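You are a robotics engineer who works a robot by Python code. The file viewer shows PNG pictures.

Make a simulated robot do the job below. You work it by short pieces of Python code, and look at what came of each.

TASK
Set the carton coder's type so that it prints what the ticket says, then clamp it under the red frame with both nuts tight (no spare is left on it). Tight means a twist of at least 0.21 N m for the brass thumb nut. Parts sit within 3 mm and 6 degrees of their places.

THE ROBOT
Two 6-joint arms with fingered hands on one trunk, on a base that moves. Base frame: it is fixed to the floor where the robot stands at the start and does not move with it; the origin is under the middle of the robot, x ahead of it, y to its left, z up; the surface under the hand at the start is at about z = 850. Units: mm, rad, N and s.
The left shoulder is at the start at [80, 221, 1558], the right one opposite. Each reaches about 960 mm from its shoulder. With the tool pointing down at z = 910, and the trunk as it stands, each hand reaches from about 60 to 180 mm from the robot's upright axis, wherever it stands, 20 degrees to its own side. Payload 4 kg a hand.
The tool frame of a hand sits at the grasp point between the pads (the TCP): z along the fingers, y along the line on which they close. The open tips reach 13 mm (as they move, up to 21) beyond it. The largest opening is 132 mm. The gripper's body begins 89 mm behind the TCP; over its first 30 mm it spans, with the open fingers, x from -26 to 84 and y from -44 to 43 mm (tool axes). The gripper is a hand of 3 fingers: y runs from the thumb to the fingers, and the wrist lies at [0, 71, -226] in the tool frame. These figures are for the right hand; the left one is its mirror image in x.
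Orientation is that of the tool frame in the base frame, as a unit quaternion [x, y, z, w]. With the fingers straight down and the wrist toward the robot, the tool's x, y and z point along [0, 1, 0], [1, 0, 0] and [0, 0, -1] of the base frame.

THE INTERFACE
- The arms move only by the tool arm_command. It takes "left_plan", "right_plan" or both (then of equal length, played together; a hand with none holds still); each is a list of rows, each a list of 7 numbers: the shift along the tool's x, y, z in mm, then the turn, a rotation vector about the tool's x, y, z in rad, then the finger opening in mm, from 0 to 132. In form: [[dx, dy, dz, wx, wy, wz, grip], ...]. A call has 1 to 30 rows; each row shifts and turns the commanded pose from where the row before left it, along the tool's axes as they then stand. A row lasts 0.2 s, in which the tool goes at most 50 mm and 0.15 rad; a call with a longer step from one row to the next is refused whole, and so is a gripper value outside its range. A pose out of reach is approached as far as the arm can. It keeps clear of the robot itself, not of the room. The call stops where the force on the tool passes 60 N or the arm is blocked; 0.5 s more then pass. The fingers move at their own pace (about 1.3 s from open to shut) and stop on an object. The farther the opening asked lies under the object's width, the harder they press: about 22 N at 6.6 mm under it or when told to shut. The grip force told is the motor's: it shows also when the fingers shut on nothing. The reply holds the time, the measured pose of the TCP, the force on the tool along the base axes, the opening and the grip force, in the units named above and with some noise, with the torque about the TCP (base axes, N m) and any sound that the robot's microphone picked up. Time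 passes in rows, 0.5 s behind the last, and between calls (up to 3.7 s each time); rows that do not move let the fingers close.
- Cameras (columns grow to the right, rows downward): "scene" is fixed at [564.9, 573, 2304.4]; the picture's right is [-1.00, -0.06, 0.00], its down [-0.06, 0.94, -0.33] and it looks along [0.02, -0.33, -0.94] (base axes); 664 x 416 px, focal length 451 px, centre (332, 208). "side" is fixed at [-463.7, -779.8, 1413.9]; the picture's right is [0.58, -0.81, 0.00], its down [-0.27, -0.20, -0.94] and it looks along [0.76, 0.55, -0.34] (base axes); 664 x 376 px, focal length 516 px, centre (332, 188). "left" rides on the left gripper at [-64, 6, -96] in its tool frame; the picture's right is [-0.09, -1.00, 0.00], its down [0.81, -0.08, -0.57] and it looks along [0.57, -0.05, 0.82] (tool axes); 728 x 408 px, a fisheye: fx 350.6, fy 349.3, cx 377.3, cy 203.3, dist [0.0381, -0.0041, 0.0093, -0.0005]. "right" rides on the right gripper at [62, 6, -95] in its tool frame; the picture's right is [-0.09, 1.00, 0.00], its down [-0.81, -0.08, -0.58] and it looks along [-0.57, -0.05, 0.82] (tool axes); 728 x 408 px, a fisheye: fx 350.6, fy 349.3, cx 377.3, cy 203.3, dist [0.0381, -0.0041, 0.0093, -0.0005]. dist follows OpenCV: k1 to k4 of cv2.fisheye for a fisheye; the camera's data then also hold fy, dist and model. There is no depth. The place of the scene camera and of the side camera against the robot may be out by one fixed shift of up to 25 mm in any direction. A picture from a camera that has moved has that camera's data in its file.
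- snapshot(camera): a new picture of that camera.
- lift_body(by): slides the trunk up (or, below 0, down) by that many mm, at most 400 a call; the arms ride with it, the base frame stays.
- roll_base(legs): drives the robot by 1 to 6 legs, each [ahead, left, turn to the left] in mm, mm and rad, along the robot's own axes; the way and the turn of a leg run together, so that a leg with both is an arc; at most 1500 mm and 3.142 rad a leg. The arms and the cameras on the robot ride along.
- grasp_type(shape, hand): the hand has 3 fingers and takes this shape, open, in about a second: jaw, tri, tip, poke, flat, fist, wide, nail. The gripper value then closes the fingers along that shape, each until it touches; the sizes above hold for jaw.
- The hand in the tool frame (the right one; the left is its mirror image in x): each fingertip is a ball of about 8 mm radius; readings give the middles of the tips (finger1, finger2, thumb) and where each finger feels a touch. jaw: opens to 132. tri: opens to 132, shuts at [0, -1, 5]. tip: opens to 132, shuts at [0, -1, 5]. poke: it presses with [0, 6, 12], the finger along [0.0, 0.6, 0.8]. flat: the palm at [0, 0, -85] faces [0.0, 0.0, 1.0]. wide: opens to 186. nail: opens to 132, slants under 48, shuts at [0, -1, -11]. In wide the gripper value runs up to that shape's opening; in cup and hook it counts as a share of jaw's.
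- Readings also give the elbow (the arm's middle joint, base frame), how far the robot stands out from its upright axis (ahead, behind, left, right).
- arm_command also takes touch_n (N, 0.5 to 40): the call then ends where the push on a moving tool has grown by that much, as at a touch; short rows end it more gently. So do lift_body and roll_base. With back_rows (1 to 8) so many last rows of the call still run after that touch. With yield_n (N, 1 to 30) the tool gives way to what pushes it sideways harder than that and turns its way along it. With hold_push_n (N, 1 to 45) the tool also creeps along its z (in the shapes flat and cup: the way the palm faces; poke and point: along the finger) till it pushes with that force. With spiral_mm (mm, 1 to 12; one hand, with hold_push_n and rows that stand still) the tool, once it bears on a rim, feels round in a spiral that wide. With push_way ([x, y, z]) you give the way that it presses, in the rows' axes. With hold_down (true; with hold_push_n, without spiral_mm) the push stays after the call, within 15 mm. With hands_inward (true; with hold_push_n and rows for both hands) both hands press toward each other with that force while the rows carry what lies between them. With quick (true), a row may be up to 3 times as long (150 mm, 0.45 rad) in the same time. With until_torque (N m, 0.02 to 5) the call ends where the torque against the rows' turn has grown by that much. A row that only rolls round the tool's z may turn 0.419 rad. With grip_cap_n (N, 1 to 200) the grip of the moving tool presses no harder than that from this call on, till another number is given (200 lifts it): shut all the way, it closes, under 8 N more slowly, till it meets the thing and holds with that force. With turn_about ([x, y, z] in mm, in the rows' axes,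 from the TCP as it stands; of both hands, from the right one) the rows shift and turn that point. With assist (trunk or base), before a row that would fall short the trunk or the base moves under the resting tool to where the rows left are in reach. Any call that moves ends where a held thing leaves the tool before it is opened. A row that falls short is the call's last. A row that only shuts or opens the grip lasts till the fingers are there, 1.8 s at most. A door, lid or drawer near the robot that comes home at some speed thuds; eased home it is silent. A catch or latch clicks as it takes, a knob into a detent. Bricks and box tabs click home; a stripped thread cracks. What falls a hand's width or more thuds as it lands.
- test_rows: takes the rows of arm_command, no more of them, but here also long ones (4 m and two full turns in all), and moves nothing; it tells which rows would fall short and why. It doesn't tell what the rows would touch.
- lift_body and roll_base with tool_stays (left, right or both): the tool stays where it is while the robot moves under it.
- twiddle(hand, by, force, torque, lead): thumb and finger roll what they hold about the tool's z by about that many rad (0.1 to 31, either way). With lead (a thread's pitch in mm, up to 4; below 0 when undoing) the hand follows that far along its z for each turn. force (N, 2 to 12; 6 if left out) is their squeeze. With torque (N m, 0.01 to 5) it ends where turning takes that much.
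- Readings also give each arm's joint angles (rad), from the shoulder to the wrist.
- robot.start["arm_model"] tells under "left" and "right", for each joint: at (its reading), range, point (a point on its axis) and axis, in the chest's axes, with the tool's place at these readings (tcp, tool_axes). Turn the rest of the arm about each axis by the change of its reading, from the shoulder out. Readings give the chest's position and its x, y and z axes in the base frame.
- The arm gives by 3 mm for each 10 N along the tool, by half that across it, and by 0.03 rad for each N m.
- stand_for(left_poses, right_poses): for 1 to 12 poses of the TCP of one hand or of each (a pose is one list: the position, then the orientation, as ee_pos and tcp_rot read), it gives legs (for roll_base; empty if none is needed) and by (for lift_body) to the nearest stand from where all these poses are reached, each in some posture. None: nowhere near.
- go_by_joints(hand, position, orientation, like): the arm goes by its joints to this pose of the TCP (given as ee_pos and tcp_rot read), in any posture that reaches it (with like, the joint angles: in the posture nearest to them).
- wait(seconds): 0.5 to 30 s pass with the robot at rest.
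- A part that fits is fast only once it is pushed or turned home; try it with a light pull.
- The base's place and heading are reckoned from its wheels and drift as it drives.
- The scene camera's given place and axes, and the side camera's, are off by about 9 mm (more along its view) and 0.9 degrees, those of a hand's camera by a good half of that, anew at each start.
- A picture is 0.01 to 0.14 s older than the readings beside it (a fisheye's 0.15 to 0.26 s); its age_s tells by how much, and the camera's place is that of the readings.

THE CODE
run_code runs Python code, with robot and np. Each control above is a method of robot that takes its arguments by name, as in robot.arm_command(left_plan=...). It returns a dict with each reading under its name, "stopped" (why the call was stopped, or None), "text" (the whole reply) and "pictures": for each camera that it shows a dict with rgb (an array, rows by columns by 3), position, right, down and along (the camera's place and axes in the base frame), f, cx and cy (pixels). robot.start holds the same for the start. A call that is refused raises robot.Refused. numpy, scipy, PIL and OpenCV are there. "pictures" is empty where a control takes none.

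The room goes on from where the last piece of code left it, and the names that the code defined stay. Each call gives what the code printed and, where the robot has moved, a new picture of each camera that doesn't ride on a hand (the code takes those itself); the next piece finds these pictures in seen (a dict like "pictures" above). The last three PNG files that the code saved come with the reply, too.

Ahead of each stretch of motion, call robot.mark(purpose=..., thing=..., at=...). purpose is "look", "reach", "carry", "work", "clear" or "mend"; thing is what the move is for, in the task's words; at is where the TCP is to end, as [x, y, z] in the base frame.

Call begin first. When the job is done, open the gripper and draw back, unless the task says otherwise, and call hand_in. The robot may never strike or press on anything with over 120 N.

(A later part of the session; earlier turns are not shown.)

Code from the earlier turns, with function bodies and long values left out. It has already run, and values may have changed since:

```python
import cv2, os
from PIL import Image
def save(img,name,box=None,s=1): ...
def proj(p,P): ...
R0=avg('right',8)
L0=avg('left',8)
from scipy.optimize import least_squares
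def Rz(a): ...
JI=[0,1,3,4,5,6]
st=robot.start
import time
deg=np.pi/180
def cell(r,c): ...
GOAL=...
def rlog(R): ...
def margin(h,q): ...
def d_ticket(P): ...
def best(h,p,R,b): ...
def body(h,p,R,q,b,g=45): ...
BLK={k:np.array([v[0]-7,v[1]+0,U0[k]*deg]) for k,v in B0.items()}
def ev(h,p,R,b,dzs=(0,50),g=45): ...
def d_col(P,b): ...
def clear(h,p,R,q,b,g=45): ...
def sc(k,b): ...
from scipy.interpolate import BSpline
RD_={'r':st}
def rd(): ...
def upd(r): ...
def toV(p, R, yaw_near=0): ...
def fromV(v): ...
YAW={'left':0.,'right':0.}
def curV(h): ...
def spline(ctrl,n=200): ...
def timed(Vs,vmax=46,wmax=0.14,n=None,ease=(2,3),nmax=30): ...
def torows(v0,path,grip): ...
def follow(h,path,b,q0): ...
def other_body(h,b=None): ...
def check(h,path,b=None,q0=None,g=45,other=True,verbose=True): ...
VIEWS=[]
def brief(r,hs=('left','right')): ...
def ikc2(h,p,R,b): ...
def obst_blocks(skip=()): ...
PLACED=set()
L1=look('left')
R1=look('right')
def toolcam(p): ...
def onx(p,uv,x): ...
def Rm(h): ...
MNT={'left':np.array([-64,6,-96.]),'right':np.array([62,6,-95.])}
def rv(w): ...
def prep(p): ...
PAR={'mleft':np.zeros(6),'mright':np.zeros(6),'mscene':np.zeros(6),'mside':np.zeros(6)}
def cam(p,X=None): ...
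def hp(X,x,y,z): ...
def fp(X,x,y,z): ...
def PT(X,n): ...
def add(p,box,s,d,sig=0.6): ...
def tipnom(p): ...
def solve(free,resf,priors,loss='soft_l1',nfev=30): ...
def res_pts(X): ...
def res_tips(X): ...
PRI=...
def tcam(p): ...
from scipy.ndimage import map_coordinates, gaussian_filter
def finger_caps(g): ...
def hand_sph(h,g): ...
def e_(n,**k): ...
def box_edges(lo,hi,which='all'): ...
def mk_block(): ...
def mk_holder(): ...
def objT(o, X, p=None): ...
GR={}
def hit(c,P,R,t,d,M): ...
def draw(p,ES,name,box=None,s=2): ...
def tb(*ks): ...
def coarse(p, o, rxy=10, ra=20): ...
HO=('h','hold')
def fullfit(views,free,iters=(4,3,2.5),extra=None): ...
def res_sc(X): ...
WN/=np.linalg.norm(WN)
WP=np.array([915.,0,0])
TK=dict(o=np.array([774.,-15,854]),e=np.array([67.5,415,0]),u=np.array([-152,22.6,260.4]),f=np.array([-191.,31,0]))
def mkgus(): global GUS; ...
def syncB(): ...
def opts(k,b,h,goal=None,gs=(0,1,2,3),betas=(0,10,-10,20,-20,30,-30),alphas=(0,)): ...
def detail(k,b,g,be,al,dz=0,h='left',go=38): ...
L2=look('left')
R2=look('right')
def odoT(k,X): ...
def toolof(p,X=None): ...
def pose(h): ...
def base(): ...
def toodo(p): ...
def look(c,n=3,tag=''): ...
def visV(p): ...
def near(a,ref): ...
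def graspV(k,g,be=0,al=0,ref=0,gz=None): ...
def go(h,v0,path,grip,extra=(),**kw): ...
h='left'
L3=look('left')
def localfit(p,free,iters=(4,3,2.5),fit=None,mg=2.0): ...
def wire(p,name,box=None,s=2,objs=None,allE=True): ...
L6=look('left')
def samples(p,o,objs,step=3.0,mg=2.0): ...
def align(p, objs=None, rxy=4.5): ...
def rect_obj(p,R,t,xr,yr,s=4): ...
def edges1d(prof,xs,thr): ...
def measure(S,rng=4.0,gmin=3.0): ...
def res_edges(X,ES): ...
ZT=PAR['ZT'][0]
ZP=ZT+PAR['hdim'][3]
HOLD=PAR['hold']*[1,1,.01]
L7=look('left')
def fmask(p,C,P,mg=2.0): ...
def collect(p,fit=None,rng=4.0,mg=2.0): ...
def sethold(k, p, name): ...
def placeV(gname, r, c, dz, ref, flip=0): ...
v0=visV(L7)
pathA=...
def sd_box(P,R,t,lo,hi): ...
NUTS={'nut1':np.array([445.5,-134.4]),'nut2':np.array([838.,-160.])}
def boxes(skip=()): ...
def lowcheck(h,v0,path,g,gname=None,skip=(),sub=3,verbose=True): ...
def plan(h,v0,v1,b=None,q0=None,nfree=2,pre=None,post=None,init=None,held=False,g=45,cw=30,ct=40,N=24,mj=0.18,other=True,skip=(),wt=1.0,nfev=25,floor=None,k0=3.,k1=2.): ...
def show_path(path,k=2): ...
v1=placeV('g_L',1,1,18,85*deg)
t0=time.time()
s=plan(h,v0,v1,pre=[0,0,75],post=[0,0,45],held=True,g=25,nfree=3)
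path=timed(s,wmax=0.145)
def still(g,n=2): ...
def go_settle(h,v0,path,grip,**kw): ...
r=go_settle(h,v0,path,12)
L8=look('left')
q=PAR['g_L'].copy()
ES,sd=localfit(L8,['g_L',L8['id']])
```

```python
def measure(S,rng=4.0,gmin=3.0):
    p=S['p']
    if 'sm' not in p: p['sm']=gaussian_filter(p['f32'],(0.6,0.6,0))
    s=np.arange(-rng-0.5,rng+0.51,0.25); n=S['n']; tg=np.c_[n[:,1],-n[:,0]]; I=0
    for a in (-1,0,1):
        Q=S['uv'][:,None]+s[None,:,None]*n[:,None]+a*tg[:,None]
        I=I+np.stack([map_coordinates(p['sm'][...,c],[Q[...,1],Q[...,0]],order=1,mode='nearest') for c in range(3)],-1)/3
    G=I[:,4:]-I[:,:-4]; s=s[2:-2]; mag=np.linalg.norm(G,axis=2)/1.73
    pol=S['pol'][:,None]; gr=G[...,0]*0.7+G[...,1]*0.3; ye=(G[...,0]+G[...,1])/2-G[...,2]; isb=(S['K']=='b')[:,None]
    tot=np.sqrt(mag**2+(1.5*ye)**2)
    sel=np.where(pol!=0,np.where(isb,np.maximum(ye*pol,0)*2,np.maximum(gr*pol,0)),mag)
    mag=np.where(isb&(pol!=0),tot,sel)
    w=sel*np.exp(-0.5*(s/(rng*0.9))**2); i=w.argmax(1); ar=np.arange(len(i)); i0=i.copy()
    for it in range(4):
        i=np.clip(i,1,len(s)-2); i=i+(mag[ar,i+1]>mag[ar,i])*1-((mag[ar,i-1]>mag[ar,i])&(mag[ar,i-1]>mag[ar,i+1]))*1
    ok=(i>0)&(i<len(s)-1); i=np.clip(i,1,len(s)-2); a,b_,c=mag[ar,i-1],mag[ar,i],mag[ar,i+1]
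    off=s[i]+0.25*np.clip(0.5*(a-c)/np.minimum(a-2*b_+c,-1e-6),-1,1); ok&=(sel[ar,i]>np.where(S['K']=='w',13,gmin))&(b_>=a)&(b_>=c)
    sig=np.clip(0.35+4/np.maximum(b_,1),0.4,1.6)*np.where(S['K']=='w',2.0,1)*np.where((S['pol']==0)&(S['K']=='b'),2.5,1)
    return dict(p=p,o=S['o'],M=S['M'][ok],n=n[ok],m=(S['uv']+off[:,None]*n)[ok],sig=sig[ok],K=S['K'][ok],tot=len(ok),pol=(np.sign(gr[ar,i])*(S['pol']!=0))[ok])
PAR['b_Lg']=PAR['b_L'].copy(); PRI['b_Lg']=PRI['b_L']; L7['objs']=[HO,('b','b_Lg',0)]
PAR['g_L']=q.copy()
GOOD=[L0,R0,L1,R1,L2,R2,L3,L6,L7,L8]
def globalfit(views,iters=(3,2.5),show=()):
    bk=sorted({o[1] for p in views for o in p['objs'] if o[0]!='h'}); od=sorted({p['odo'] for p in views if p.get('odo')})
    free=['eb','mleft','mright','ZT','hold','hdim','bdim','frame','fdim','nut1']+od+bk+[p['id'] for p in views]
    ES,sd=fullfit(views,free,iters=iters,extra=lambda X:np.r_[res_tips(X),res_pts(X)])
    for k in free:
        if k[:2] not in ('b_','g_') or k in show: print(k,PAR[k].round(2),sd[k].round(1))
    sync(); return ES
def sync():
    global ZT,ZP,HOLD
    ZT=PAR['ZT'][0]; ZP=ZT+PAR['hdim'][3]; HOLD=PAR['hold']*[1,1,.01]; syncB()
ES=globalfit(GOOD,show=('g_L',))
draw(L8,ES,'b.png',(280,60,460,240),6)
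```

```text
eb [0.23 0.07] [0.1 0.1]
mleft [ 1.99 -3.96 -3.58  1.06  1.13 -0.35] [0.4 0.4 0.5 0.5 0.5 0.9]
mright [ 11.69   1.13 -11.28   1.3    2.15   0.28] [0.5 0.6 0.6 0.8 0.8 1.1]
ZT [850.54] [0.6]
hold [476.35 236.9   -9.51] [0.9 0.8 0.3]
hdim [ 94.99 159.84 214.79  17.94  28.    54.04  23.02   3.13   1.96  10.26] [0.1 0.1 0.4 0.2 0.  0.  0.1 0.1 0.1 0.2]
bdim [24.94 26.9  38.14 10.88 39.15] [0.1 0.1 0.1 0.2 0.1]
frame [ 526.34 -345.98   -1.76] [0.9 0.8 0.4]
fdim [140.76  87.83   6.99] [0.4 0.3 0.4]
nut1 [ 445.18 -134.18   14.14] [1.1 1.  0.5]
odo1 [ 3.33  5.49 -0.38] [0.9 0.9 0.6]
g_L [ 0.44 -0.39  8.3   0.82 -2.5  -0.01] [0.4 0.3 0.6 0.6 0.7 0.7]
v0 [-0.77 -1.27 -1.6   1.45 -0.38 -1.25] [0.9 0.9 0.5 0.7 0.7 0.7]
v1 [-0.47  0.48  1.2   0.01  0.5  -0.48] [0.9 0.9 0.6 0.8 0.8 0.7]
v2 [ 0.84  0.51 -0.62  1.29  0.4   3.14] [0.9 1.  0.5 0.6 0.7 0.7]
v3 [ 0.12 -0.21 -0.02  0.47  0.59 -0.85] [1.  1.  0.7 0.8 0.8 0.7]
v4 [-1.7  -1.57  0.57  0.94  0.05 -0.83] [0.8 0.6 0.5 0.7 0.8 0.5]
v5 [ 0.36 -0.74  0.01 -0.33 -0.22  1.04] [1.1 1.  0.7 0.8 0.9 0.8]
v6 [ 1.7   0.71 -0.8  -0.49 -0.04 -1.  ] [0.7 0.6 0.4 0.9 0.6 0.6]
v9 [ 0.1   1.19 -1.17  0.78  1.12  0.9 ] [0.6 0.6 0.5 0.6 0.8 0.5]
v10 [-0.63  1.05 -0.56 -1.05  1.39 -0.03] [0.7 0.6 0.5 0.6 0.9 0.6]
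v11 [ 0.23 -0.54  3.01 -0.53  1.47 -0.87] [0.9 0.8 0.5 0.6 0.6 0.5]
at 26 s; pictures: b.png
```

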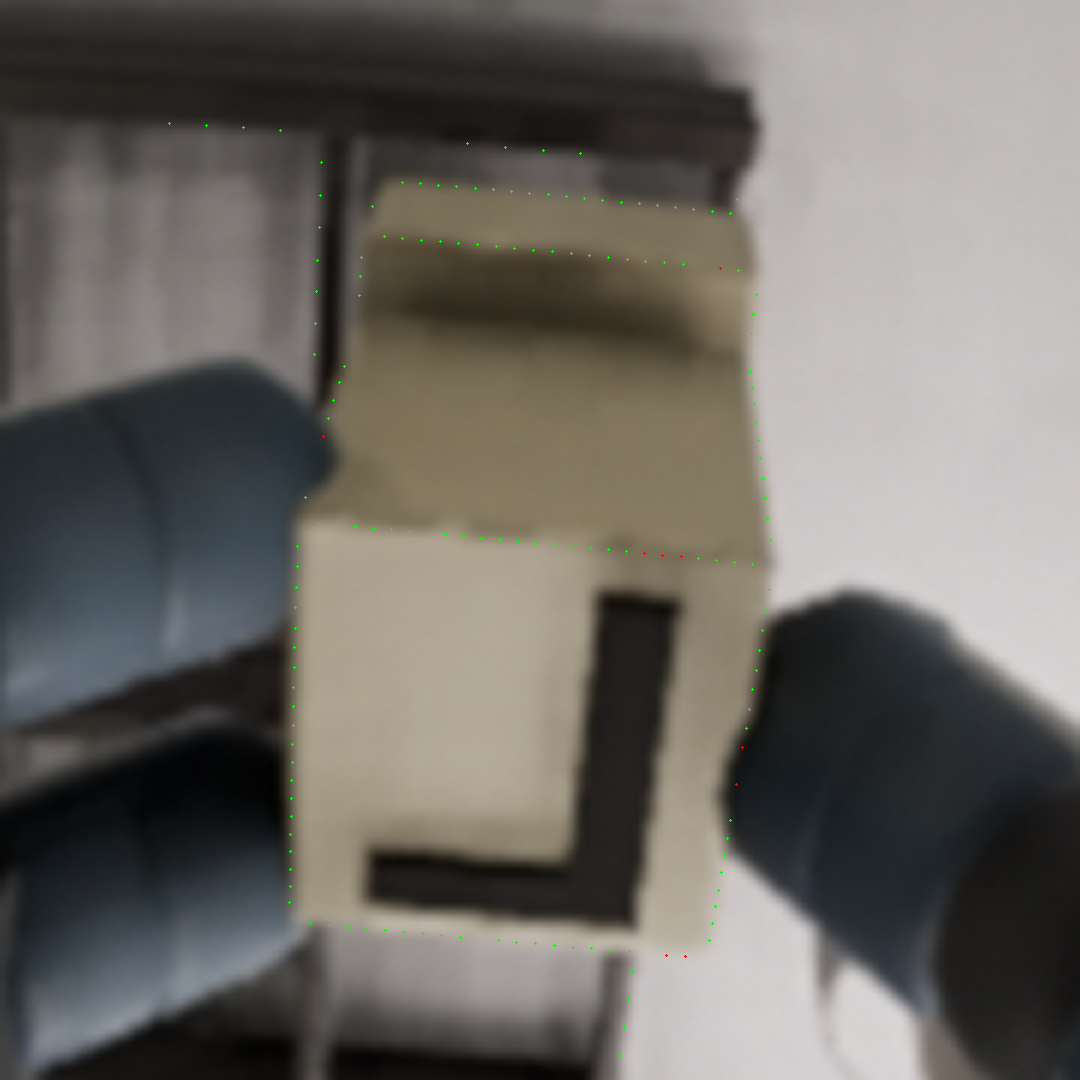

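```python
def sethold(k,p,name,key=None):
    t,R=toolof(p); Rb,tb_,_,_=objT(('b',key or 'b_'+k,0),PAR); GR[name]=R.T@Rb; PAR[name]=np.r_[R.T@(tb_+[0,0,30]-t),0,0,0]
    PRI[name]=(PAR[name].copy(),np.array([1,1,.4,1.5,.3,2]))
sethold('L',L7,'g_L','b_Lg'); print(PAR['g_L'].round(2))
ES,sd=localfit(L8,['g_L',L8['id']],iters=(2.5,2)); print(PAR['g_L'].round(2),PAR[L8['id']].round(1))
def rel(p,gname,r,c):
    Rb,t,_,_=objT(('g',gname),PAR,p); Rh=Rz(HOLD[2]); return (Rh.T@(t-cell(r,c))).round(2),(rlog(Rh.T@Rb)/deg).round(2)
print('block vs pocket',rel(L8,'g_L',1,1))
v0=visV(L8); va=placeV('g_L',1,1,14.5,v0[3]); print((va-v0)[:3],(va-v0)[3:]/deg)
path=np.array([v0+(va-v0)*.6,va]+[va-[0,0,z,0,0,0] for z in (2.5,5,9,12.5,15,17)])
robot.mark(purpose='carry',thing='type block L',at=toodo(va-[0,0,14.5,0,0,0]))
r=go(h,v0,path,12,touch_n=3); brief(r,[h])
upd(robot.wait(seconds=0.5)); brief(rd(),[h])
L9=look('left'); L9['objs']=[HO,('g','g_L')]; PAR[L9['id']]=PAR[L8['id']].copy(); print(align(L9,[HO],2))
ES,sd=localfit(L9,['g_L',L9['id']]); print(PAR['g_L'].round(2),PAR[L9['id']].round(1)); print('block vs pocket',rel(L9,'g_L',1,1))
save(L9['rgb'],'b.png',(280,40,460,240),6)
```

```text
[-0.55 -0.39  7.52  0.    0.    0.  ]
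    ('h', 'hold') 379 / 451 median px 0.17 inl 0.99
    ('g', 'g_L') 132 / 154 median px 0.34 inl 0.92
[-0.19 -0.4   7.65  0.79 -0.32  0.06] [ 0.2 -0.6  3.  -0.5  1.5 -0.9]
block vs pocket (array([ 0.71, -2.64, 20.73]), array([-0.1 ,  0.33,  0.06]))
[-0.6753178   2.64534655 -6.23333013] [-0.06369418 -0.32621954 -0.10160403]
t 27.1 stopped stopped in row 5 (left hand): the force on the tool changed by as much as was asked; the commanded pose now lies on the row's line, as far along as the tool got chest [262.3, 199.1, 1583.2] base [262.9, 201.1, -0.004]
  left [523.1 148.9 916. ] [84.7  0.1 -1.1] F [-0.6, 0.3, -0.4] M [0.0, 0.0, -0.02] w 22.9 gf 12.3 q [-0.85, -0.255, 0.0, 1.737, 0.553, -1.047, 2.157]
   {'left_touch': [[-10.4, 13.3, 4.2], [11.9, 13.6, 5.2], [0.0, -11.9, 2.7]], "left joints allow a turn about the tool's z of": [1.571, -0.524], 'stopped in row 5 (left hand)': "the force on the tool changed by as much as was asked; the commanded pose now lies on the row's line, as far along as the tool got"}
t 27.6 stopped None chest [262.3, 199.1, 1583.2] base [262.9, 201.1, -0.004]
  left [523.2 148.8 916.1] [84.7  0.1 -1.1] F [-0.9, 0.2, -0.8] M [-0.01, 0.04, 0.0] w 22.9 gf 12.2 q [-0.85, -0.255, 0.0, 1.737, 0.553, -1.047, 2.157]
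   {"left joints allow a turn about the tool's z of": [1.571, -0.524], "right joints allow a turn about the tool's z of": [0.524, -1.047], 'left_mean force': [-0.69, 0.21, -0.83], 'right_mean force': [-0.43, 0.05, -0.32], 'left_touch': [[-11.4, 13.8, 5.0], [11.9, 13.0, 4.6], [-0.5, -12.1, 3.4]], 'stopped in row 5 (left hand)': "the force on the tool changed by as much as was asked; the commanded pose now lies on the row's line, as far along as the tool got"}
(array([ 2., -2.]), 14.8)
    ('h', 'hold') 254 / 468 median px 0.27 inl 0.8
    ('g', 'g_L') 142 / 153 median px 0.43 inl 0.86
[ 0.71 -0.43  8.25  1.13  0.3   0.97] [ 1.7 -0.7 -1.5  1.7  1.2 -0.4]
block vs pocket (array([-0.07, -0.06,  8.09]), array([ 0.12,  0.45, -0.37]))
at 28 s; pictures: scene, side, b.png
```

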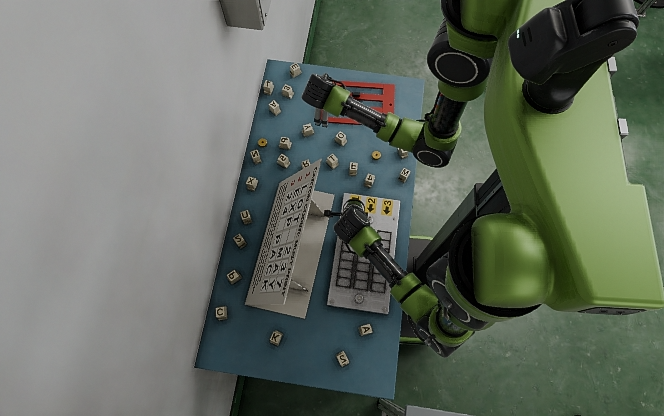

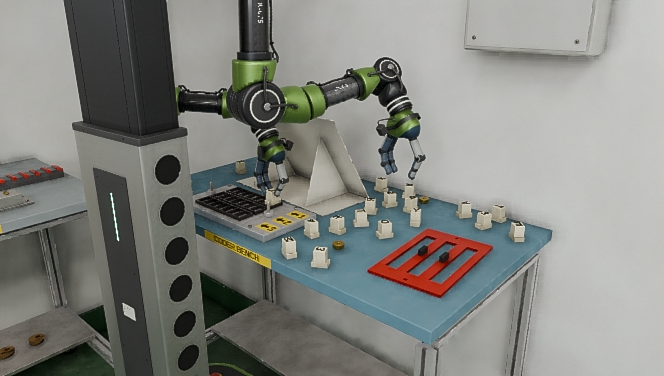

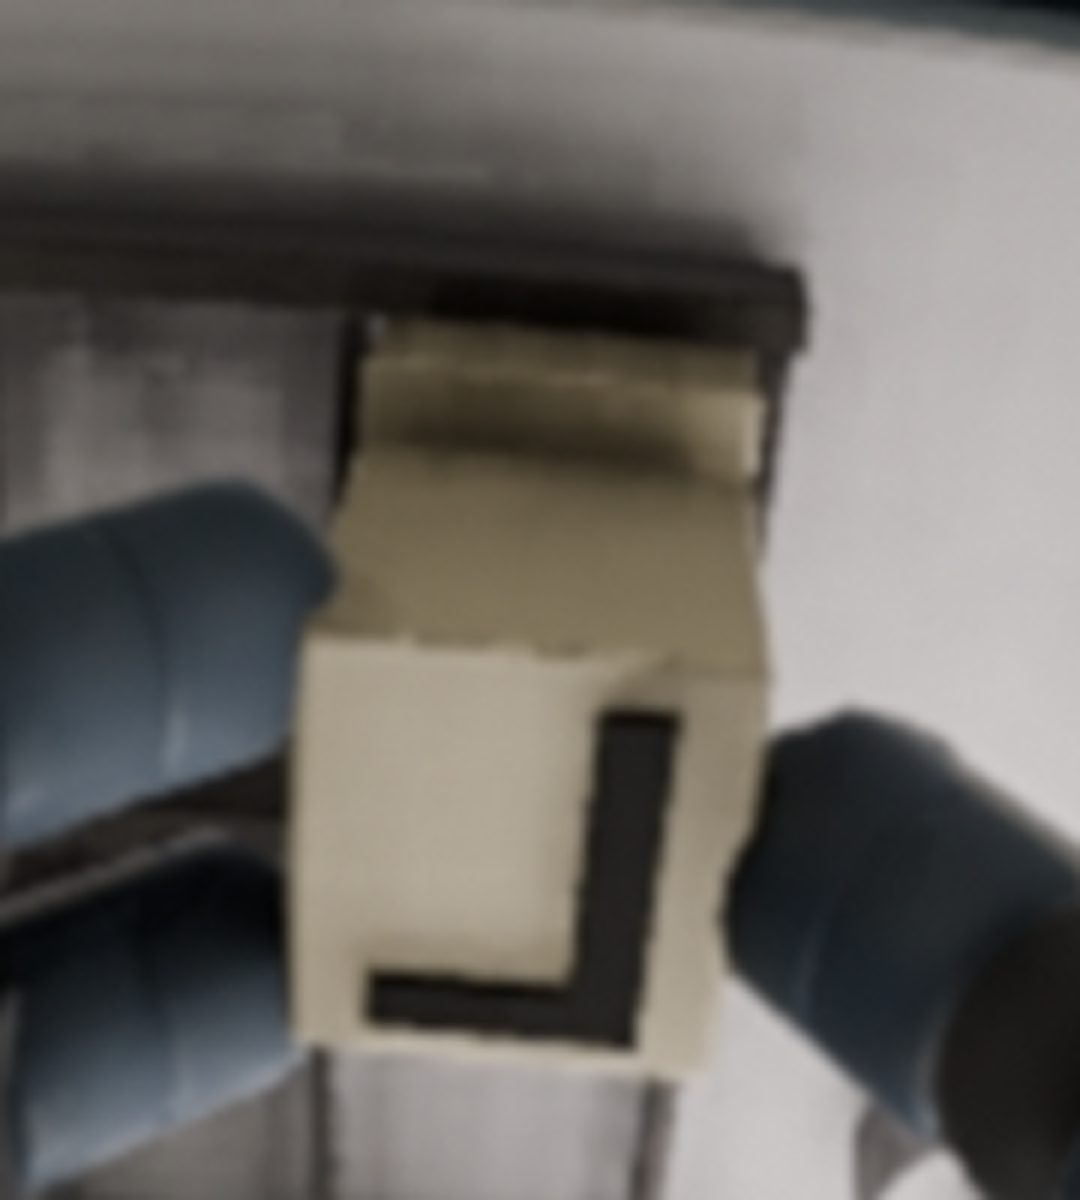

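```python
def align(p,objs=None,rxy=4.5,rz=(-3,-1.5,0,1.5,3,4.5)):
    if 'r1' not in p: p['r1']=gaussian_filter(p['f32'][...,0]*.7+p['f32'][...,1]*.3,1.0)
    P=[];N=[];Wt=[]
    for o in objs or p['objs']:
        if o[0]=='g': continue
        S=samples(p,o,p['objs'],mg=4)
        if S is None or not len(S['uv']): continue
        k=S['pol']!=0; R,t,d,_=objT(o,PAR,p); P.append((S['M'][k]@d)@R.T+t); N.append(S['n'][k]*S['pol'][k][:,None]); Wt.append(np.where(S['K'][k]=='w',.6,1))
    P=np.vstack(P);N=np.vstack(N);Wt=np.concatenate(Wt); C=cam(p); g=np.arange(-rxy,rxy+.1,.75); D=np.array([[a,b_,z] for a in g for b_ in g for z in rz]); uv=proj(C,P[None]-D[:,None])
    v=lambda u:map_coordinates(p['r1'],[u[...,1],u[...,0]],order=1,mode='nearest')
    sc=(np.clip(v(uv+1.5*N)-v(uv-1.5*N),-10,45)*Wt).mean(1); j=sc.argmax(); PAR[p['id']][:3]+=D[j]; return D[j],round(float(sc[j]),1)
PAR[L9['id']]=np.zeros(6); print(align(L9,[HO]))
PAR['g_L']=np.array([-0.19,-0.4,7.65,0.79,-0.32,0.06])
ES,sd=localfit(L9,[L9['id']],fit=[HO]); print(PAR[L9['id']].round(1),visV(L9),visV(L8)); print('block vs pocket',rel(L9,'g_L',1,1))
wire(L9,'a.png',None,2); wire(L9,'b.png',(280,40,460,280),5)
print(L8['pt'],L9['pt'],L8['tcp'][0],L9['tcp'][0])
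```

```text
(array([ 1.5,  0. , -3. ]), 29.0)
    ('h', 'hold') 380 / 462 median px 0.19 inl 0.98
[ 1.4 -0.5 -2.5 -0.4 -0.3 -0.1] [ 5.22732155e+02  1.48419030e+02  9.13859433e+02  1.47855983e+00
  2.18270931e-03 -1.72535449e-02] [ 5.22686185e+02  1.45778340e+02  9.26866584e+02  1.47621830e+00
  1.20121889e-02 -1.63985610e-02]
block vs pocket (array([0.87, 0.03, 7.73]), array([-0.06, -0.24,  0.2 ]))
[519.19145258 140.74351867 923.869717  ] [518.0729817  143.30931808 916.31168263] [523.67589469 145.25428171 924.1       ] [523.16324425 148.78722932 916.1       ]
at 28 s; pictures: a.png, b.png
```

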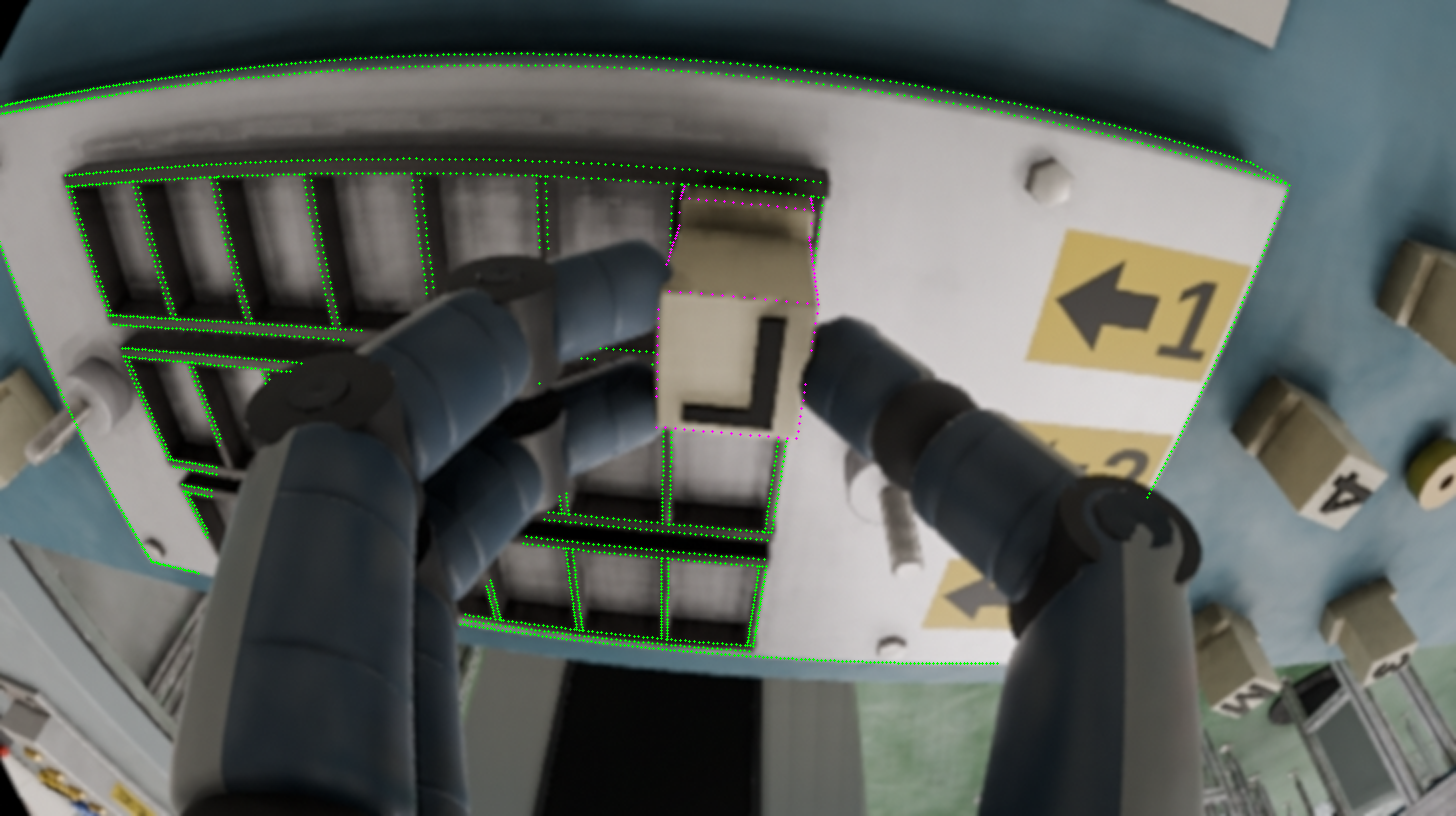

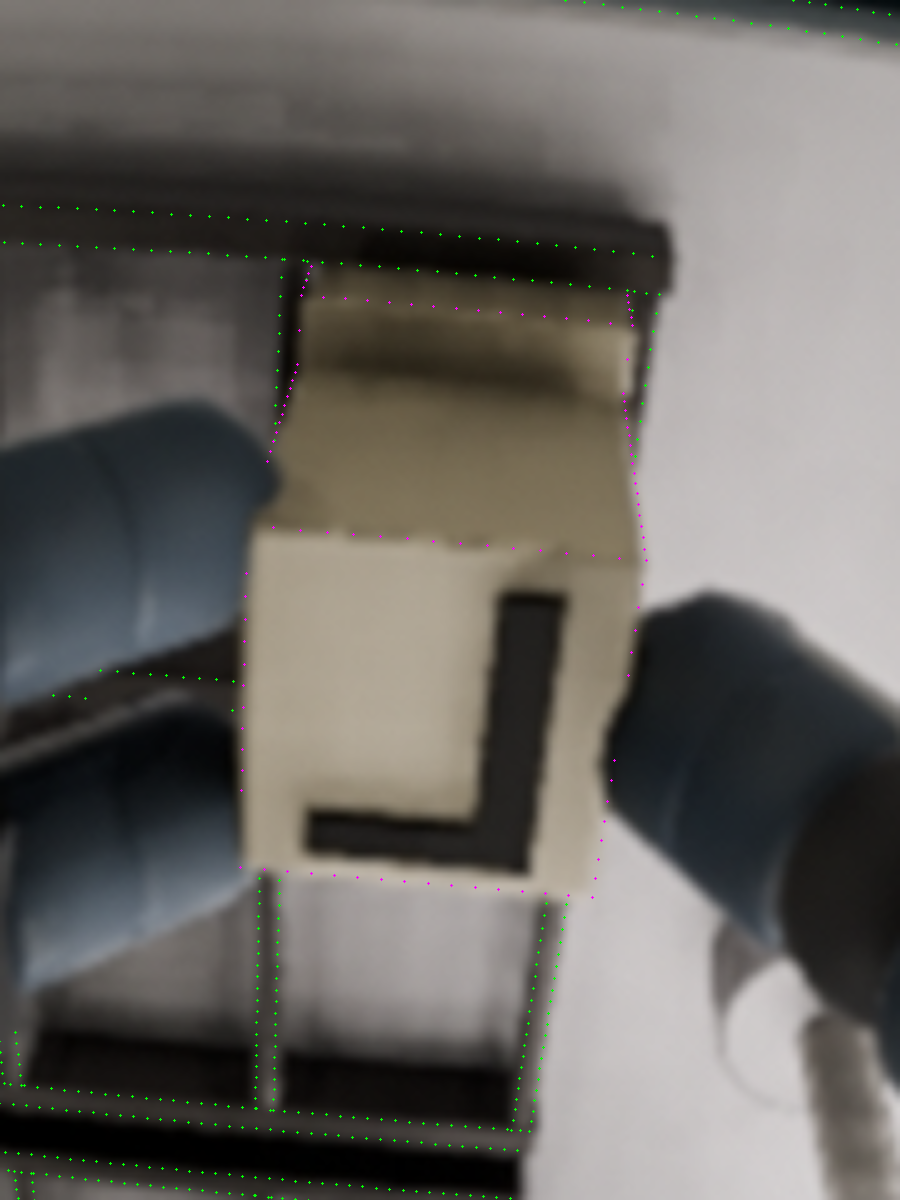

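```python
def upd(r):
    keep={k:v for k,v in RD_['r'].items() if k in st}; RD_['r']={**keep,**r}; return r
def brief(r,hs=('left','right')):
    print('t',r.get('time_s'),'stopped',r['stopped'],'chest z',r.get('chest position')[2])
    for h in hs:
        v=curV(h); print(' ',h,v[:3].round(1),(v[3:]/deg).round(1),'F',r.get(h+'_mean force',r[h+'_contact_force']),'M',r[h+'_moment'],'w',r[h+'_gripper_width'],'gf',r[h+'_grasp_force'],'q',r[h+'_joint angles'],'touch',r.get(h+'_touch'))
    ex={k:v for k,v in r.items() if k not in st and not any(s in k for s in ('joints allow','mean force','_touch','stopped in'))}
    if ex: print('  ',ex)
v0=visV(L9); va=placeV('g_L',1,1,5,v0[3]); va[3:]=v0[3:]; va[:2]=v0[:2]+(Rz(HOLD[2])@[-0.7,0,0])[:2]
path=np.array([va]+[va-[0,0,z,0,0,0] for z in (3,5,7)])
r=go(h,v0,path,12,touch_n=5); brief(r,[h])
upd(robot.wait(seconds=0.5)); brief(rd(),[h])
L10=look('left'); L10['objs']=[HO,('g','g_L')]; print(align(L10,[HO]))
ES,sd=localfit(L10,[L10['id']],fit=[HO]); print(PAR[L10['id']].round(1)); print('block vs pocket',rel(L10,'g_L',1,1))
wire(L10,'b.png',(280,40,460,280),4)
```

```text
t 28.7 stopped None chest z 1583.3
  left [522.7 147.3 908.8] [84.7 -0.1 -1.1] F [-1.1, 0.5, 2.0] M [0.0, 0.04, 0.03] w 22.9 gf 11.9 q [-0.853, -0.251, 0.0, 1.71, 0.559, -1.025, 2.147] touch [[-11.2, 12.6, 5.3], [12.3, 13.8, 5.4], [-0.3, -12.1, 2.8]]
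t 29.2 stopped None chest z 1583.3
  left [522.7 147.2 908.7] [84.7 -0.1 -1.1] F [-0.83, -0.01, 3.28] M [0.0, 0.01, -0.04] w 22.9 gf 12.2 q [-0.853, -0.251, 0.0, 1.71, 0.559, -1.025, 2.147] touch [[-10.4, 13.9, 5.0], [11.9, 13.1, 4.8], [-0.3, -12.3, 2.9]]
(array([1.5, 1.5, 0. ]), 27.7)
    ('h', 'hold') 398 / 477 median px 0.2 inl 0.93
[ 1.4  1.6 -0.6 -0.5  0.1 -0.4]
block vs pocket (array([ 0.18, -0.6 , -0.25]), array([-0.06, -0.32,  0.21]))
at 29 s; pictures: scene, side, b.png
```

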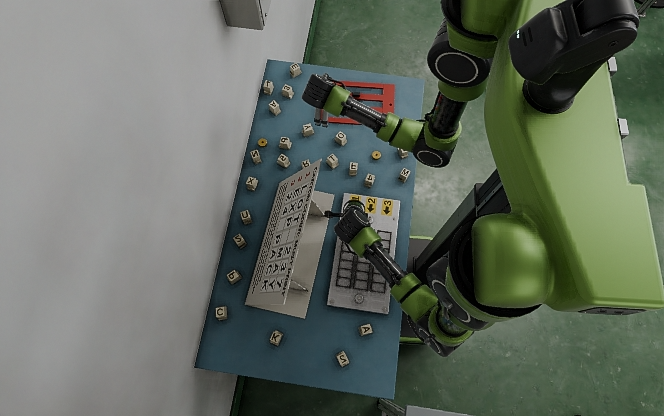

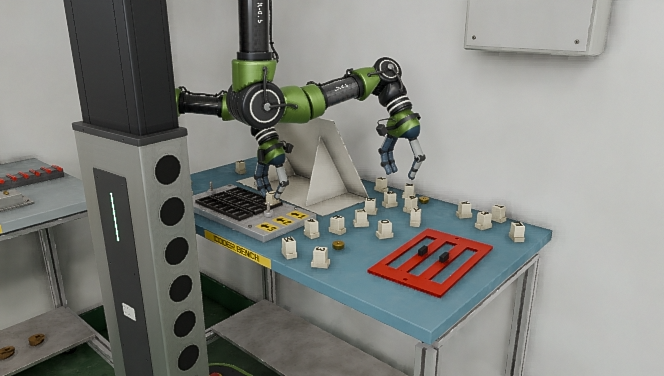

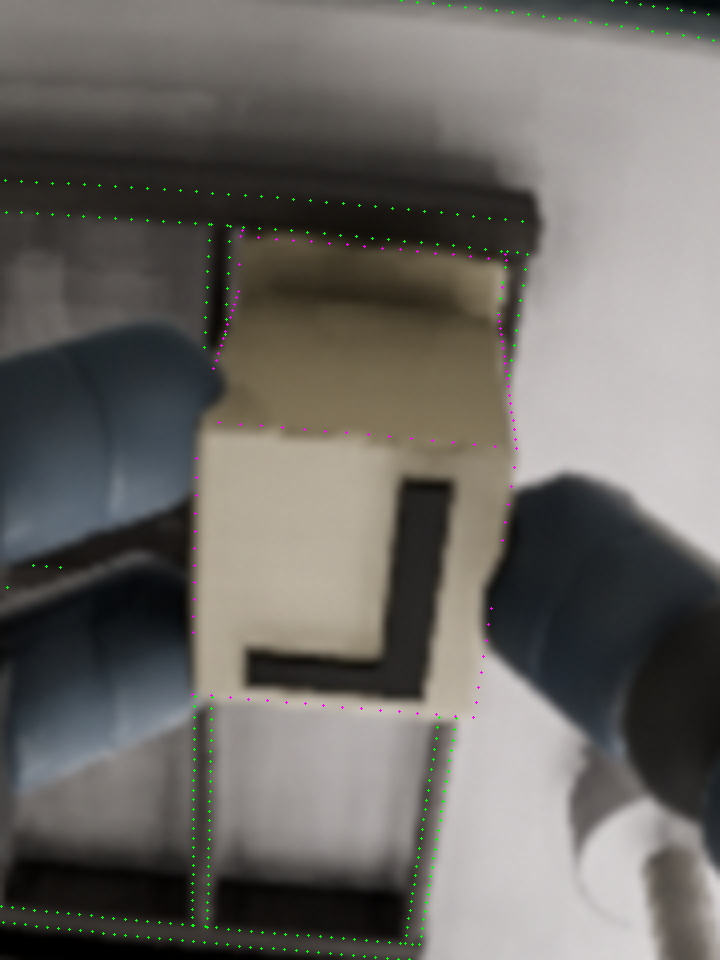

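```python
b=base(); print(np.round(b,3))
GOAL['2b']=(1,5);GOAL['2a']=(3,1);GOAL['A2']=(3,5)
for dz in (25,0,-25,-50):
    bb=[b[0],b[1],b[2],dz]
    for k,goals in (('2b',[(1,5),(3,1)]),('P2',[(3,4)]),('C',[(3,6)])):
        for goal in goals:
            o=opts(k,bb,'left',goal,betas=range(-35,36,5),alphas=(0,-5,5)); s_=set(); Lq=[]
            for x in o:
                if x[1] not in s_ and x[0]>0: s_.add(x[1]); Lq.append(x)
            print(dz,k,goal,Lq)
```

```text
[ 2.62333e+02  2.05026e+02 -5.00000e-03  2.48000e+01]
25 2b (1, 5) [(7, 1, 0, 10, 0, 0.35, 0.5, 8, 13, 44)]
25 2b (3, 1) [(7, 1, 0, 10, 0, 0.35, 0.55, 8, 13, 103)]
25 P2 (3, 4) [(11, 0, 0, -20, -5, 0.26, 0.19, 15, 21, 101), (10, 2, 0, 0, 0, 0.39, 0.33, 10, 18, 53)]
25 C (3, 6) [(18, 2, 0, 10, 0, 0.13, 0.35, 19, 23, 68)]
0 2b (1, 5) [(5, 1, 0, 5, 0, 0.41, 0.53, 5, 7, 49)]
0 2b (3, 1) [(5, 1, 0, 5, 0, 0.41, 0.47, 5, 7, 105)]
0 P2 (3, 4) [(3, 0, 0, -15, -5, 0.3, 0.11, 7, 8, 104), (1, 2, 0, -5, 0, 0.41, 0.32, 1, 8, 51)]
0 C (3, 6) [(10, 2, 0, 10, 5, 0.24, 0.24, 13, 16, 53)]
-25 2b (1, 5) []
-25 2b (3, 1) []
-25 P2 (3, 4) []
-25 C (3, 6) [(2, 2, 0, 5, 0, 0.37, 0.27, 3, 2, 61)]
-50 2b (1, 5) []
-50 2b (3, 1) []
-50 P2 (3, 4) []
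-50 C (3, 6) []
at 29 s; pictures: none, as the robot has not moved
```

```python
for k,goal in (('2b',(1,5)),('2b',(3,1)),('X',(2,2)),('P2',(3,4))):
    o=opts(k,b,'right',goal,betas=range(-40,41,5),alphas=(0,-5,5)); s_=set(); Lq=[]
    for x in o:
        if (x[1],x[2]) not in s_ and x[0]>-10: s_.add((x[1],x[2])); Lq.append(x)
    print(k,goal,Lq)
for g,be,al in ((2,30,0),(2,25,0),(2,30,-5),(2,25,-5),(3,-25,0),(1,15,0)):
    for dz in (0,45): print(g,be,al,dz,detail('2b',b,g,be,al,dz,h='right',go=36))
for g,be,al in ((1,10,0),(1,10,5),(1,12,3),(1,8,-3)):
    for dz in (0,45): print('L',g,be,al,dz,detail('2b',b,g,be,al,dz,h='left',go=36))
```

```text
2b (1, 5) [(9, 2, 0, 30, 0, 0.2, 0.25, 11, 18, 55)]
2b (3, 1) [(8, 2, 0, 25, 0, 0.12, 0.1, 10, 29, 54), (4, 0, 0, -5, 0, 0.1, 0.03, 4, 41, 98)]
X (2, 2) [(21, 2, 2, -10, 0, 0.4, 0.52, 22, 21, 93), (13, 2, 0, 30, 5, 0.79, 0.16, 20, 18, 71), (6, 0, 2, 25, 0, 0.8, 0.12, 9, 8, 47)]
P2 (3, 4) []
2 30 0 0 (np.float64(0.52), array([-0.18,  0.52,  0.  ,  0.56,  0.91, -1.24,  0.47]), 12, 3, 22, 46, 54)
2 30 0 45 (np.float64(0.62), array([-0.18,  0.41,  0.  ,  0.9 ,  0.87, -1.38,  0.65]), 12, 3, 18, 46, 54)
2 25 0 0 (np.float64(0.45), array([-0.2 ,  0.58,  0.  ,  0.48,  0.86, -1.25,  0.54]), 11, 3, 40, 46, 54)
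2 25 0 45 (np.float64(0.59), array([-0.2 ,  0.45,  0.  ,  0.85,  0.82, -1.42,  0.73]), 11, 3, 29, 47, 54)
2 30 -5 0 (np.float64(0.68), array([-0.21,  0.44,  0.  ,  0.71,  0.85, -1.19,  0.57]), 15, 3, 6, 46, 54)
2 30 -5 45 (np.float64(0.69), array([-0.21,  0.36,  0.  ,  0.99,  0.81, -1.32,  0.71]), 15, 3, 11, 46, 54)
2 25 -5 0 (np.float64(0.63), array([-0.23,  0.49,  0.  ,  0.66,  0.79, -1.22,  0.65]), 13, 3, 20, 46, 54)
2 25 -5 45 (np.float64(0.64), array([-0.23,  0.4 ,  0.  ,  0.95,  0.75, -1.36,  0.79]), 13, 3, 21, 46, 54)
3 -25 0 0 None
3 -25 0 45 None
1 15 0 0 (np.float64(0.16), array([-0.45,  0.4 ,  0.  ,  0.84, -0.07, -0.51,  2.84]), 6, 35, 4, 44, 54)
1 15 0 45 (np.float64(0.18), array([-0.45,  0.34,  0.  ,  1.07, -0.05, -0.68,  2.82]), 6, 35, 21, 44, 54)
L 1 10 0 0 (np.float64(0.68), array([-0.48,  0.49,  0.  ,  0.71, -0.76, -0.91, -1.5 ]), 8, 24, 13, 43, 54)
L 1 10 0 45 (np.float64(0.94), array([-0.48,  0.41,  0.  ,  0.98, -0.68, -1.06, -1.65]), 8, 24, 28, 43, 54)
L 1 10 5 0 (np.float64(0.68), array([-0.52,  0.48,  0.  ,  0.71, -0.88, -0.94, -1.39]), 12, 24, 4, 43, 54)
L 1 10 5 45 (np.float64(0.94), array([-0.52,  0.4 ,  0.  ,  0.98, -0.79, -1.07, -1.56]), 12, 24, 21, 43, 54)
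L 1 12 3 0 (np.float64(0.72), array([-0.5 ,  0.45,  0.  ,  0.76, -0.83, -0.91, -1.43]), 12, 24, 2, 43, 54)
L 1 12 3 45 (np.float64(0.97), array([-0.5 ,  0.38,  0.  ,  1.01, -0.74, -1.04, -1.58]), 12, 24, 20, 43, 54)
L 1 8 -3 0 (np.float64(0.62), array([-0.47,  0.53,  0.  ,  0.65, -0.7 , -0.92, -1.57]), 5, 24, 24, 44, 54)
L 1 8 -3 45 (np.float64(0.9), array([-0.47,  0.45,  0.  ,  0.93, -0.62, -1.07, -1.71]), 5, 24, 36, 45, 54)
at 29 s; pictures: none, as the robot has not moved
```

```python
PLACED.add('L'); PAR['b_L']=np.r_[cell(1,1)[:2],HOLD[2]*100]; syncB()
def camat(h,v,g=40):
    p=dict(VIEWS[0] if h=='left' else VIEWS[1]); p['pt'],p['Rt']=fromV(v); p['id']='none'; p['odo']=None; p['open']=g; return p,cam(p)
def printvis(h,v,g=40,tr=(0.04,0.26)):
    p,C=camat(h,v,g); s,t=np.meshgrid(np.linspace(0.03,0.92,18),np.linspace(*tr,3)); P=TK['o']+s.reshape(-1,1)*TK['e']+t.reshape(-1,1)*TK['u']
    uv=proj(C,P); ok=(uv[:,0]>20)&(uv[:,0]<710)&(uv[:,1]>2)&(uv[:,1]<405)&~fmask(p,C,P,0)
    e=TK['e']/np.linalg.norm(TK['e']);u=TK['u']/np.linalg.norm(TK['u']); J=np.stack([proj(C,P+e)-uv,proj(C,P+u)-uv],-1); sv=np.linalg.svd(J,compute_uv=False)[:,1]
    q=(ok*sv).reshape(3,18).min(0); return ''.join('.' if x==0 else str(min(9,int(x*4))) for x in q)
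vR0=curV('right'); vg=graspV('2b',2,27,ref=-50*deg); vh=vg+[0,0,50,0,0,0]; print(vR0,vh)
t0=time.time()
sR=plan('right',vR0,vh,post=[-10,-15,45],g=40,init=[[720,-130,1090,45*deg,0,-.1],[800,-10,1110,0,.15,-.15],[850,120,1050,-35*deg,.35,-.05]],other=False,cw=35,ct=45)
pR=timed(sR,vmax=42); check('right',pR,g=40,other=False); lowcheck('right',vR0,pR,40); print(time.time()-t0)
for v in pR: print(np.r_[v[:3],v[3:]/deg].round().astype(int),printvis('right',v),printvis('right',v,40,(.33,.85)))
```

```text
[ 6.26028162e+02 -1.98741847e+02  1.01130000e+03  1.39528424e+00
 -1.64467506e-03 -4.15972310e-03] [ 8.80799828e+02  1.97512970e+02  9.33963551e+02 -8.72664626e-01
  4.71238898e-01  0.00000000e+00]
right rows 23 joint margins [1.5  0.99 0.64 2.03 0.17 1.2 ] max dq [0.1  0.07 0.16 0.13 0.09 0.25] 
  clear wall/ticket/column/table/other [ 12.  24.  77.  66. 999.] at [22 21  0 22  0] q end [-0.19  0.42  0.    0.9   0.83 -1.42  0.71]
  near: {}
3.8964478969573975
[ 633 -192 1005   78    0   -2] 0000.............. ..................
[ 648 -181  995   73    0   -4] 0000.............. ..................
[ 673 -168  981   67    0   -8] 0000.............. ..................
[ 697 -156  971   60    1  -12] 00000............. ..................
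[ 721 -144  962   53    2  -15] .................. ..................
[ 743 -131  956   47    3  -19] .................. ..................
[ 764 -116  952   40    4  -22] .................. ..................
[784 -99 951  33   5 -25] .................. ..................
[801 -79 953  26   6 -27] .................. ..................
[814 -56 958  19   7 -29] 3................. ..................
[824 -27 967  12   7 -31] 333............... ..................
[831   5 980   4   7 -32] 33333............. ..................
[835  41 995  -4   7 -33] .233333........... ..................
[ 837   78 1010  -11    7  -32] ...2233333........ ..................
[ 837  115 1026  -19    7  -31] 1....2223333...... ..................
[ 838  149 1037  -26    8  -29] 111....2223333.... ..................
[ 840  174 1040  -33   10  -24] 11122...222333333. ..................
[ 846  188 1032  -39   14  -19] 1122222...33333333 ..................
[ 853  193 1016  -43   18  -13] 122222233..3333333 ..................
[864 193 990 -47  22  -6] ....333333..333333 ..................
[873 193 963 -49  26  -2] ......4444..444433 ..................
[879 195 943 -50  27   0] ........4...544443 ..................
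[881 198 934 -50  27   0] ........5...554444 ..................
at 29 s; pictures: none, as the robot has not moved
```

```python
def visq(h,v,g,tr,sr=(0.03,0.92)):
    p,C=camat(h,v,g); s,t=np.meshgrid(np.linspace(*sr,16),np.linspace(*tr,3)); P=TK['o']+s.reshape(-1,1)*TK['e']+t.reshape(-1,1)*TK['u']
    uv=proj(C,P); ok=(uv[:,0]>20)&(uv[:,0]<710)&(uv[:,1]>2)&(uv[:,1]<405)&~fmask(p,C,P,0)
    e=TK['e']/np.linalg.norm(TK['e']);u=TK['u']/np.linalg.norm(TK['u']); J=np.stack([proj(C,P+e)-uv,proj(C,P+u)-uv],-1); sv=np.linalg.svd(J,compute_uv=False)[:,1]
    return ok*sv
rng_=np.random.default_rng(0); res_=[]
for i in range(9000):
    v=np.array([rng_.uniform(800,870),rng_.uniform(120,230),rng_.uniform(960,1130),rng_.uniform(-100,-40)*deg,rng_.uniform(-15,27)*deg,rng_.uniform(-20,10)*deg])
    o=best('right',*fromV(v),b)
    if o is None or o[0]<0.12: continue
    cw,ct=clear('right',*fromV(v),o[1],b,40)
    if cw<22 or ct<30: continue
    f=visq('right',v,40,(0.04,0.26)); m=visq('right',v,40,(0.36,0.8),(0.15,0.88))
    res_.append((np.minimum(f,0.95).mean()+0.25*(m>0.3).mean(),v,cw,ct,o[0],(m>0.3).mean()))
res_.sort(key=lambda x:-x[0])
for s_,v,cw,ct,m,mv in res_[:10]: print(round(s_,2),np.r_[v[:3],v[3:]/deg].round().astype(int),round(cw),round(ct),round(m,2),round(mv,2),printvis('right',v),printvis('right',v,40,(.36,.8)))
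```

```text
1.05 [ 800  143 1068  -82   -7    3] 24 64 0.18 0.81 222333333333332222 .....4444....43333
1.04 [ 810  166 1057  -83   -9  -19] 23 76 0.19 0.83 2..223333333333333 ....344455...5544.
1.03 [ 808  152 1071  -80   -8  -19] 27 78 0.13 0.85 ..2223333333333333 ..333444....5444..
1.02 [ 802  194 1014  -98   -7  -10] 27 55 0.47 0.44 223333334444433333 33................
1.01 [ 809  162 1045  -96   -4    7] 22 52 0.44 0.65 33333..33333332222 4.....555544....33
1.0 [ 802  192 1068  -77  -11   -7] 24 80 0.15 0.75 22222233333333333. ......4444....4444
1.0 [ 808  215 1046  -93   -7   -9] 24 69 0.4 0.58 222223333333333333 23......45555....4
1.0 [ 801  224 1027  -90  -12  -14] 26 59 0.37 0.54 222223333344444433 22......55566.....
1.0 [ 808  223 1051 -100   -4   -7] 30 67 0.48 0.62 222223333333333332 2333.....55554....
1.0 [ 801  153 1062  -77   -5  -19] 42 71 0.16 0.83 ..222233333333333. ..3334444...5544..
at 29 s; pictures: none, as the robot has not moved
```

```python
print(opts('K',b,'left',gs=(1,),betas=(0,5,-5)))
vlook=np.array([800,150,1055,-80*deg,-5*deg,-8*deg]); print(printvis('right',vlook),printvis('right',vlook,40,(.36,.8)))
sR=plan('right',vR0,vlook,g=40,init=[[700,-160,1020,50*deg,0,-.2],[790,-80,1030,0,0,-.4],[810,60,1060,-50*deg,0,-.3]],other=False,cw=35,ct=50,floor=940,wt=2)
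pR=timed(sR,vmax=44)
vL0=visV(L10); vgK=graspV('K',1,0,ref=160*deg); vhK=vgK+[0,0,50,0,0,0]
sL=plan('left',vL0,vhK,pre=[0,0,70],post=[0,0,40],g=40,init=[[520,300,975,105*deg,0,0],[600,500,975,135*deg,0,0]],other=False,ct=45)
pL=timed(sL); n=max(len(pL)+1,len(pR)); pL=timed(sL,n=n-1); pR=timed(sR,n=n)
qL,_=check('left',pL,g=40,other=False); lowcheck('left',vL0,pL,34); show_path(pL)
qR,_=check('right',pR,g=40,other=False); lowcheck('right',vR0,pR,40); show_path(pR)
def armgap(pL,qL,pR,qR):
    out=[]
    for a,qa,c,qc in zip(pL,qL,pR,qR):
        P,r=body('left',*fromV(a),qa,base(),40); Q,s=body('right',*fromV(c),qc,base(),40); out.append((np.linalg.norm(P[:,None]-Q[None],axis=2)-r[:,None]-s[None]).min())
    return np.round(min(out))
print('arm gap',armgap(pL,qL,pR[1:],qR[1:]))
rowsL=[[0,0,0,0,0,0,33]]+torows(vL0,pL,np.r_[33,33,33,np.full(len(pL)-3,40)]); rowsR=torows(vR0,pR,40)
print(robot.test_rows(left_plan=rowsL,right_plan=rowsR)['text'])
```

```text
[(30, 1, 0, 5, 0, 0.65, 0.43, 162, 40, 82), (29, 1, 0, 0, 0, 0.63, 0.38, 163, 29, 84), (18, 1, 0, -5, 0, 0.61, 0.33, 164, 18, 87)]
....33333333333322 ....44455...44443.
left rows 24 joint margins [1.01 0.7  0.61 2.16 0.55 0.63] max dq [0.12 0.04 0.08 0.07 0.09 0.11] 
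  clear wall/ticket/column/table/other [164.  30.  22.  51. 999.] at [23 23 12  0  0] q end [ 0.29 -0.13  0.    1.69  0.46 -1.03  2.37]
  near: {('hand', 'L'): (4.3, 0.0)}
[[522, 148, 914, 85, 0, -1], [527, 168, 949, 89, 0, -1], [539, 216, 950, 98, 1, -1], [553, 265, 942, 106, 1, -1], [568, 314, 937, 112, 3, -1], [585, 363, 936, 118, 4, -1], [603, 411, 937, 125, 6, 0], [624, 458, 941, 131, 7, 0], [652, 501, 948, 139, 8, 0], [685, 520, 959, 147, 6, 0], [717, 509, 964, 156, 2, 0], [732, 494, 945, 159, 0, 0], [733, 494, 939, 160, 0, 0]]
right rows 25 joint margins [1.5  0.99 0.64 2.2  0.17 1.17] max dq [0.06 0.05 0.07 0.07 0.05 0.2 ] 
  clear wall/ticket/column/table/other [ 34.  47.  77.  89. 999.] at [24 14  0  8  0] q end [-0.27  0.33  0.    1.49  0.58 -1.81  1.83]
  near: {}
[[632, -196, 1007, 78, 0, -1], [662, -184, 988, 66, -1, -7], [701, -170, 974, 52, -1, -14], [738, -153, 966, 38, -1, -21], [771, -133, 964, 24, 0, -26], [797, -108, 967, 9, 2, -29], [813, -77, 975, -6, 3, -31], [821, -39, 986, -21, 4, -30], [821, 3, 1001, -37, 5, -28], [816, 49, 1018, -52, 5, -24], [808, 97, 1036, -66, 3, -18], [802, 136, 1050, -77, -2, -11], [800, 150, 1055, -80, -5, -8]]
arm gap 154.0
every row is in reach
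left fingertips at the last pose, as now bent (base frame): [[716.0, 507.0, 935.0], [708.0, 485.0, 935.0], [747.0, 483.0, 937.0]]
right fingertips at the last pose, as now bent (base frame): [[813.0, 116.0, 1054.0], [790.0, 112.0, 1056.0], [790.0, 176.0, 1047.0]]
at 29 s; pictures: scene, side
```

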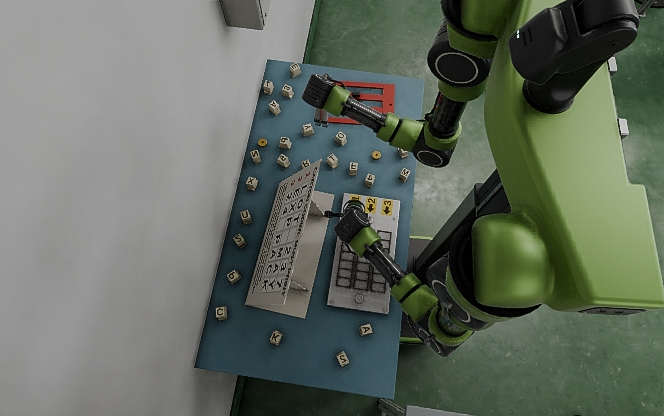

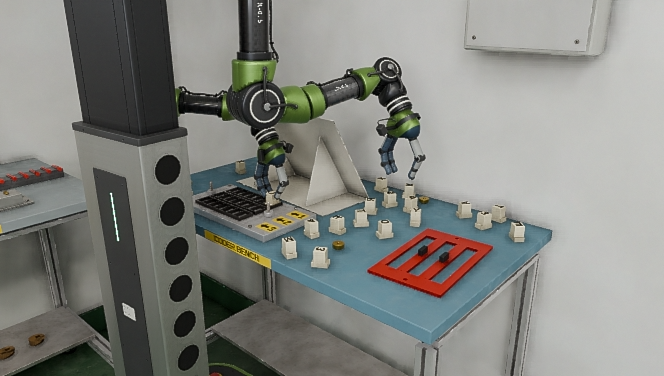

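```python
def release(h,thing,g=33):
    robot.mark(purpose='clear',thing=thing,at=toodo(pose(h)[0]))
    return upd(robot.arm_command(**{h+'_plan':[[0,0,0,0,0,0,g]]}))
def go2(vL0,pL,gL,vR0,pR,gR,**kw):
    r=upd(robot.arm_command(left_plan=torows(vL0,pL,gL),right_plan=torows(vR0,pR,gR),**kw)); YAW['left']=pL[-1][3]; YAW['right']=pR[-1][3]; return r
def settle(): return upd(robot.wait(seconds=0.5))
r=release('left','type block L'); brief(r,['left'])
pL=timed(sL,n=len(pR))
robot.mark(purpose='reach',thing='type block 2 (past the ticket) and type block K',at=toodo(vlook))
r=go2(vL0,pL,np.r_[33,33,33,np.full(len(pL)-3,40)],vR0,pR,40); brief(r); settle()
R3=look('right',6); L11=look('left')
save(R3['rgb'],'a.png',None,2); save(L11['rgb'],'c.png',None,1.5)
def ticket(p,s=3.2):
    e=TK['e'];u=TK['u'];Le=np.linalg.norm(e);Lu=np.linalg.norm(u)
    S,T=np.meshgrid(np.arange(-10,Le+10,1/s)/Le,np.arange(Lu+5,-8,-1/s)/Lu); P=TK['o']+S[...,None]*e+T[...,None]*u; uv=proj(cam(p),P).astype(np.float32)
    im=cv2.remap(p['f32'],uv[...,0],uv[...,1],cv2.INTER_LANCZOS4); return np.clip(im*1.4,0,255).astype(np.uint8)
Image.fromarray(ticket(R3)).save('b.png')
```

```text
t 30.6 stopped None chest z 1584.1
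  left [522.  148.1 908.4] [84.7 -0.1 -1.1] F [-0.28, 0.12, 1.28] M [0.0, -0.02, 0.02] w 34.3 gf 0.0 q [-0.853, -0.25, 0.0, 1.703, 0.56, -1.021, 2.145] touch None
t 36.8 stopped None chest z 1584.6
  left [731.3 495.6 939.2] [159.7   0.2   0. ] F [0.4, -0.1, -0.5] M [0.03, 0.01, -0.02] w 39.7 gf 0.0 q [0.291, -0.124, 0.0, 1.688, 0.471, -1.025, 2.363] touch None
  right [ 798.3  150.2 1055. ] [-80.1  -5.   -8.2] F [0.2, -0.5, -0.1] M [-0.01, 0.0, 0.02] w 39.2 gf 0.0 q [-0.272, 0.33, 0.0, 1.489, 0.578, -1.803, 1.829] touch None
at 37 s; pictures: scene, side, a.png, c.png, b.png
```

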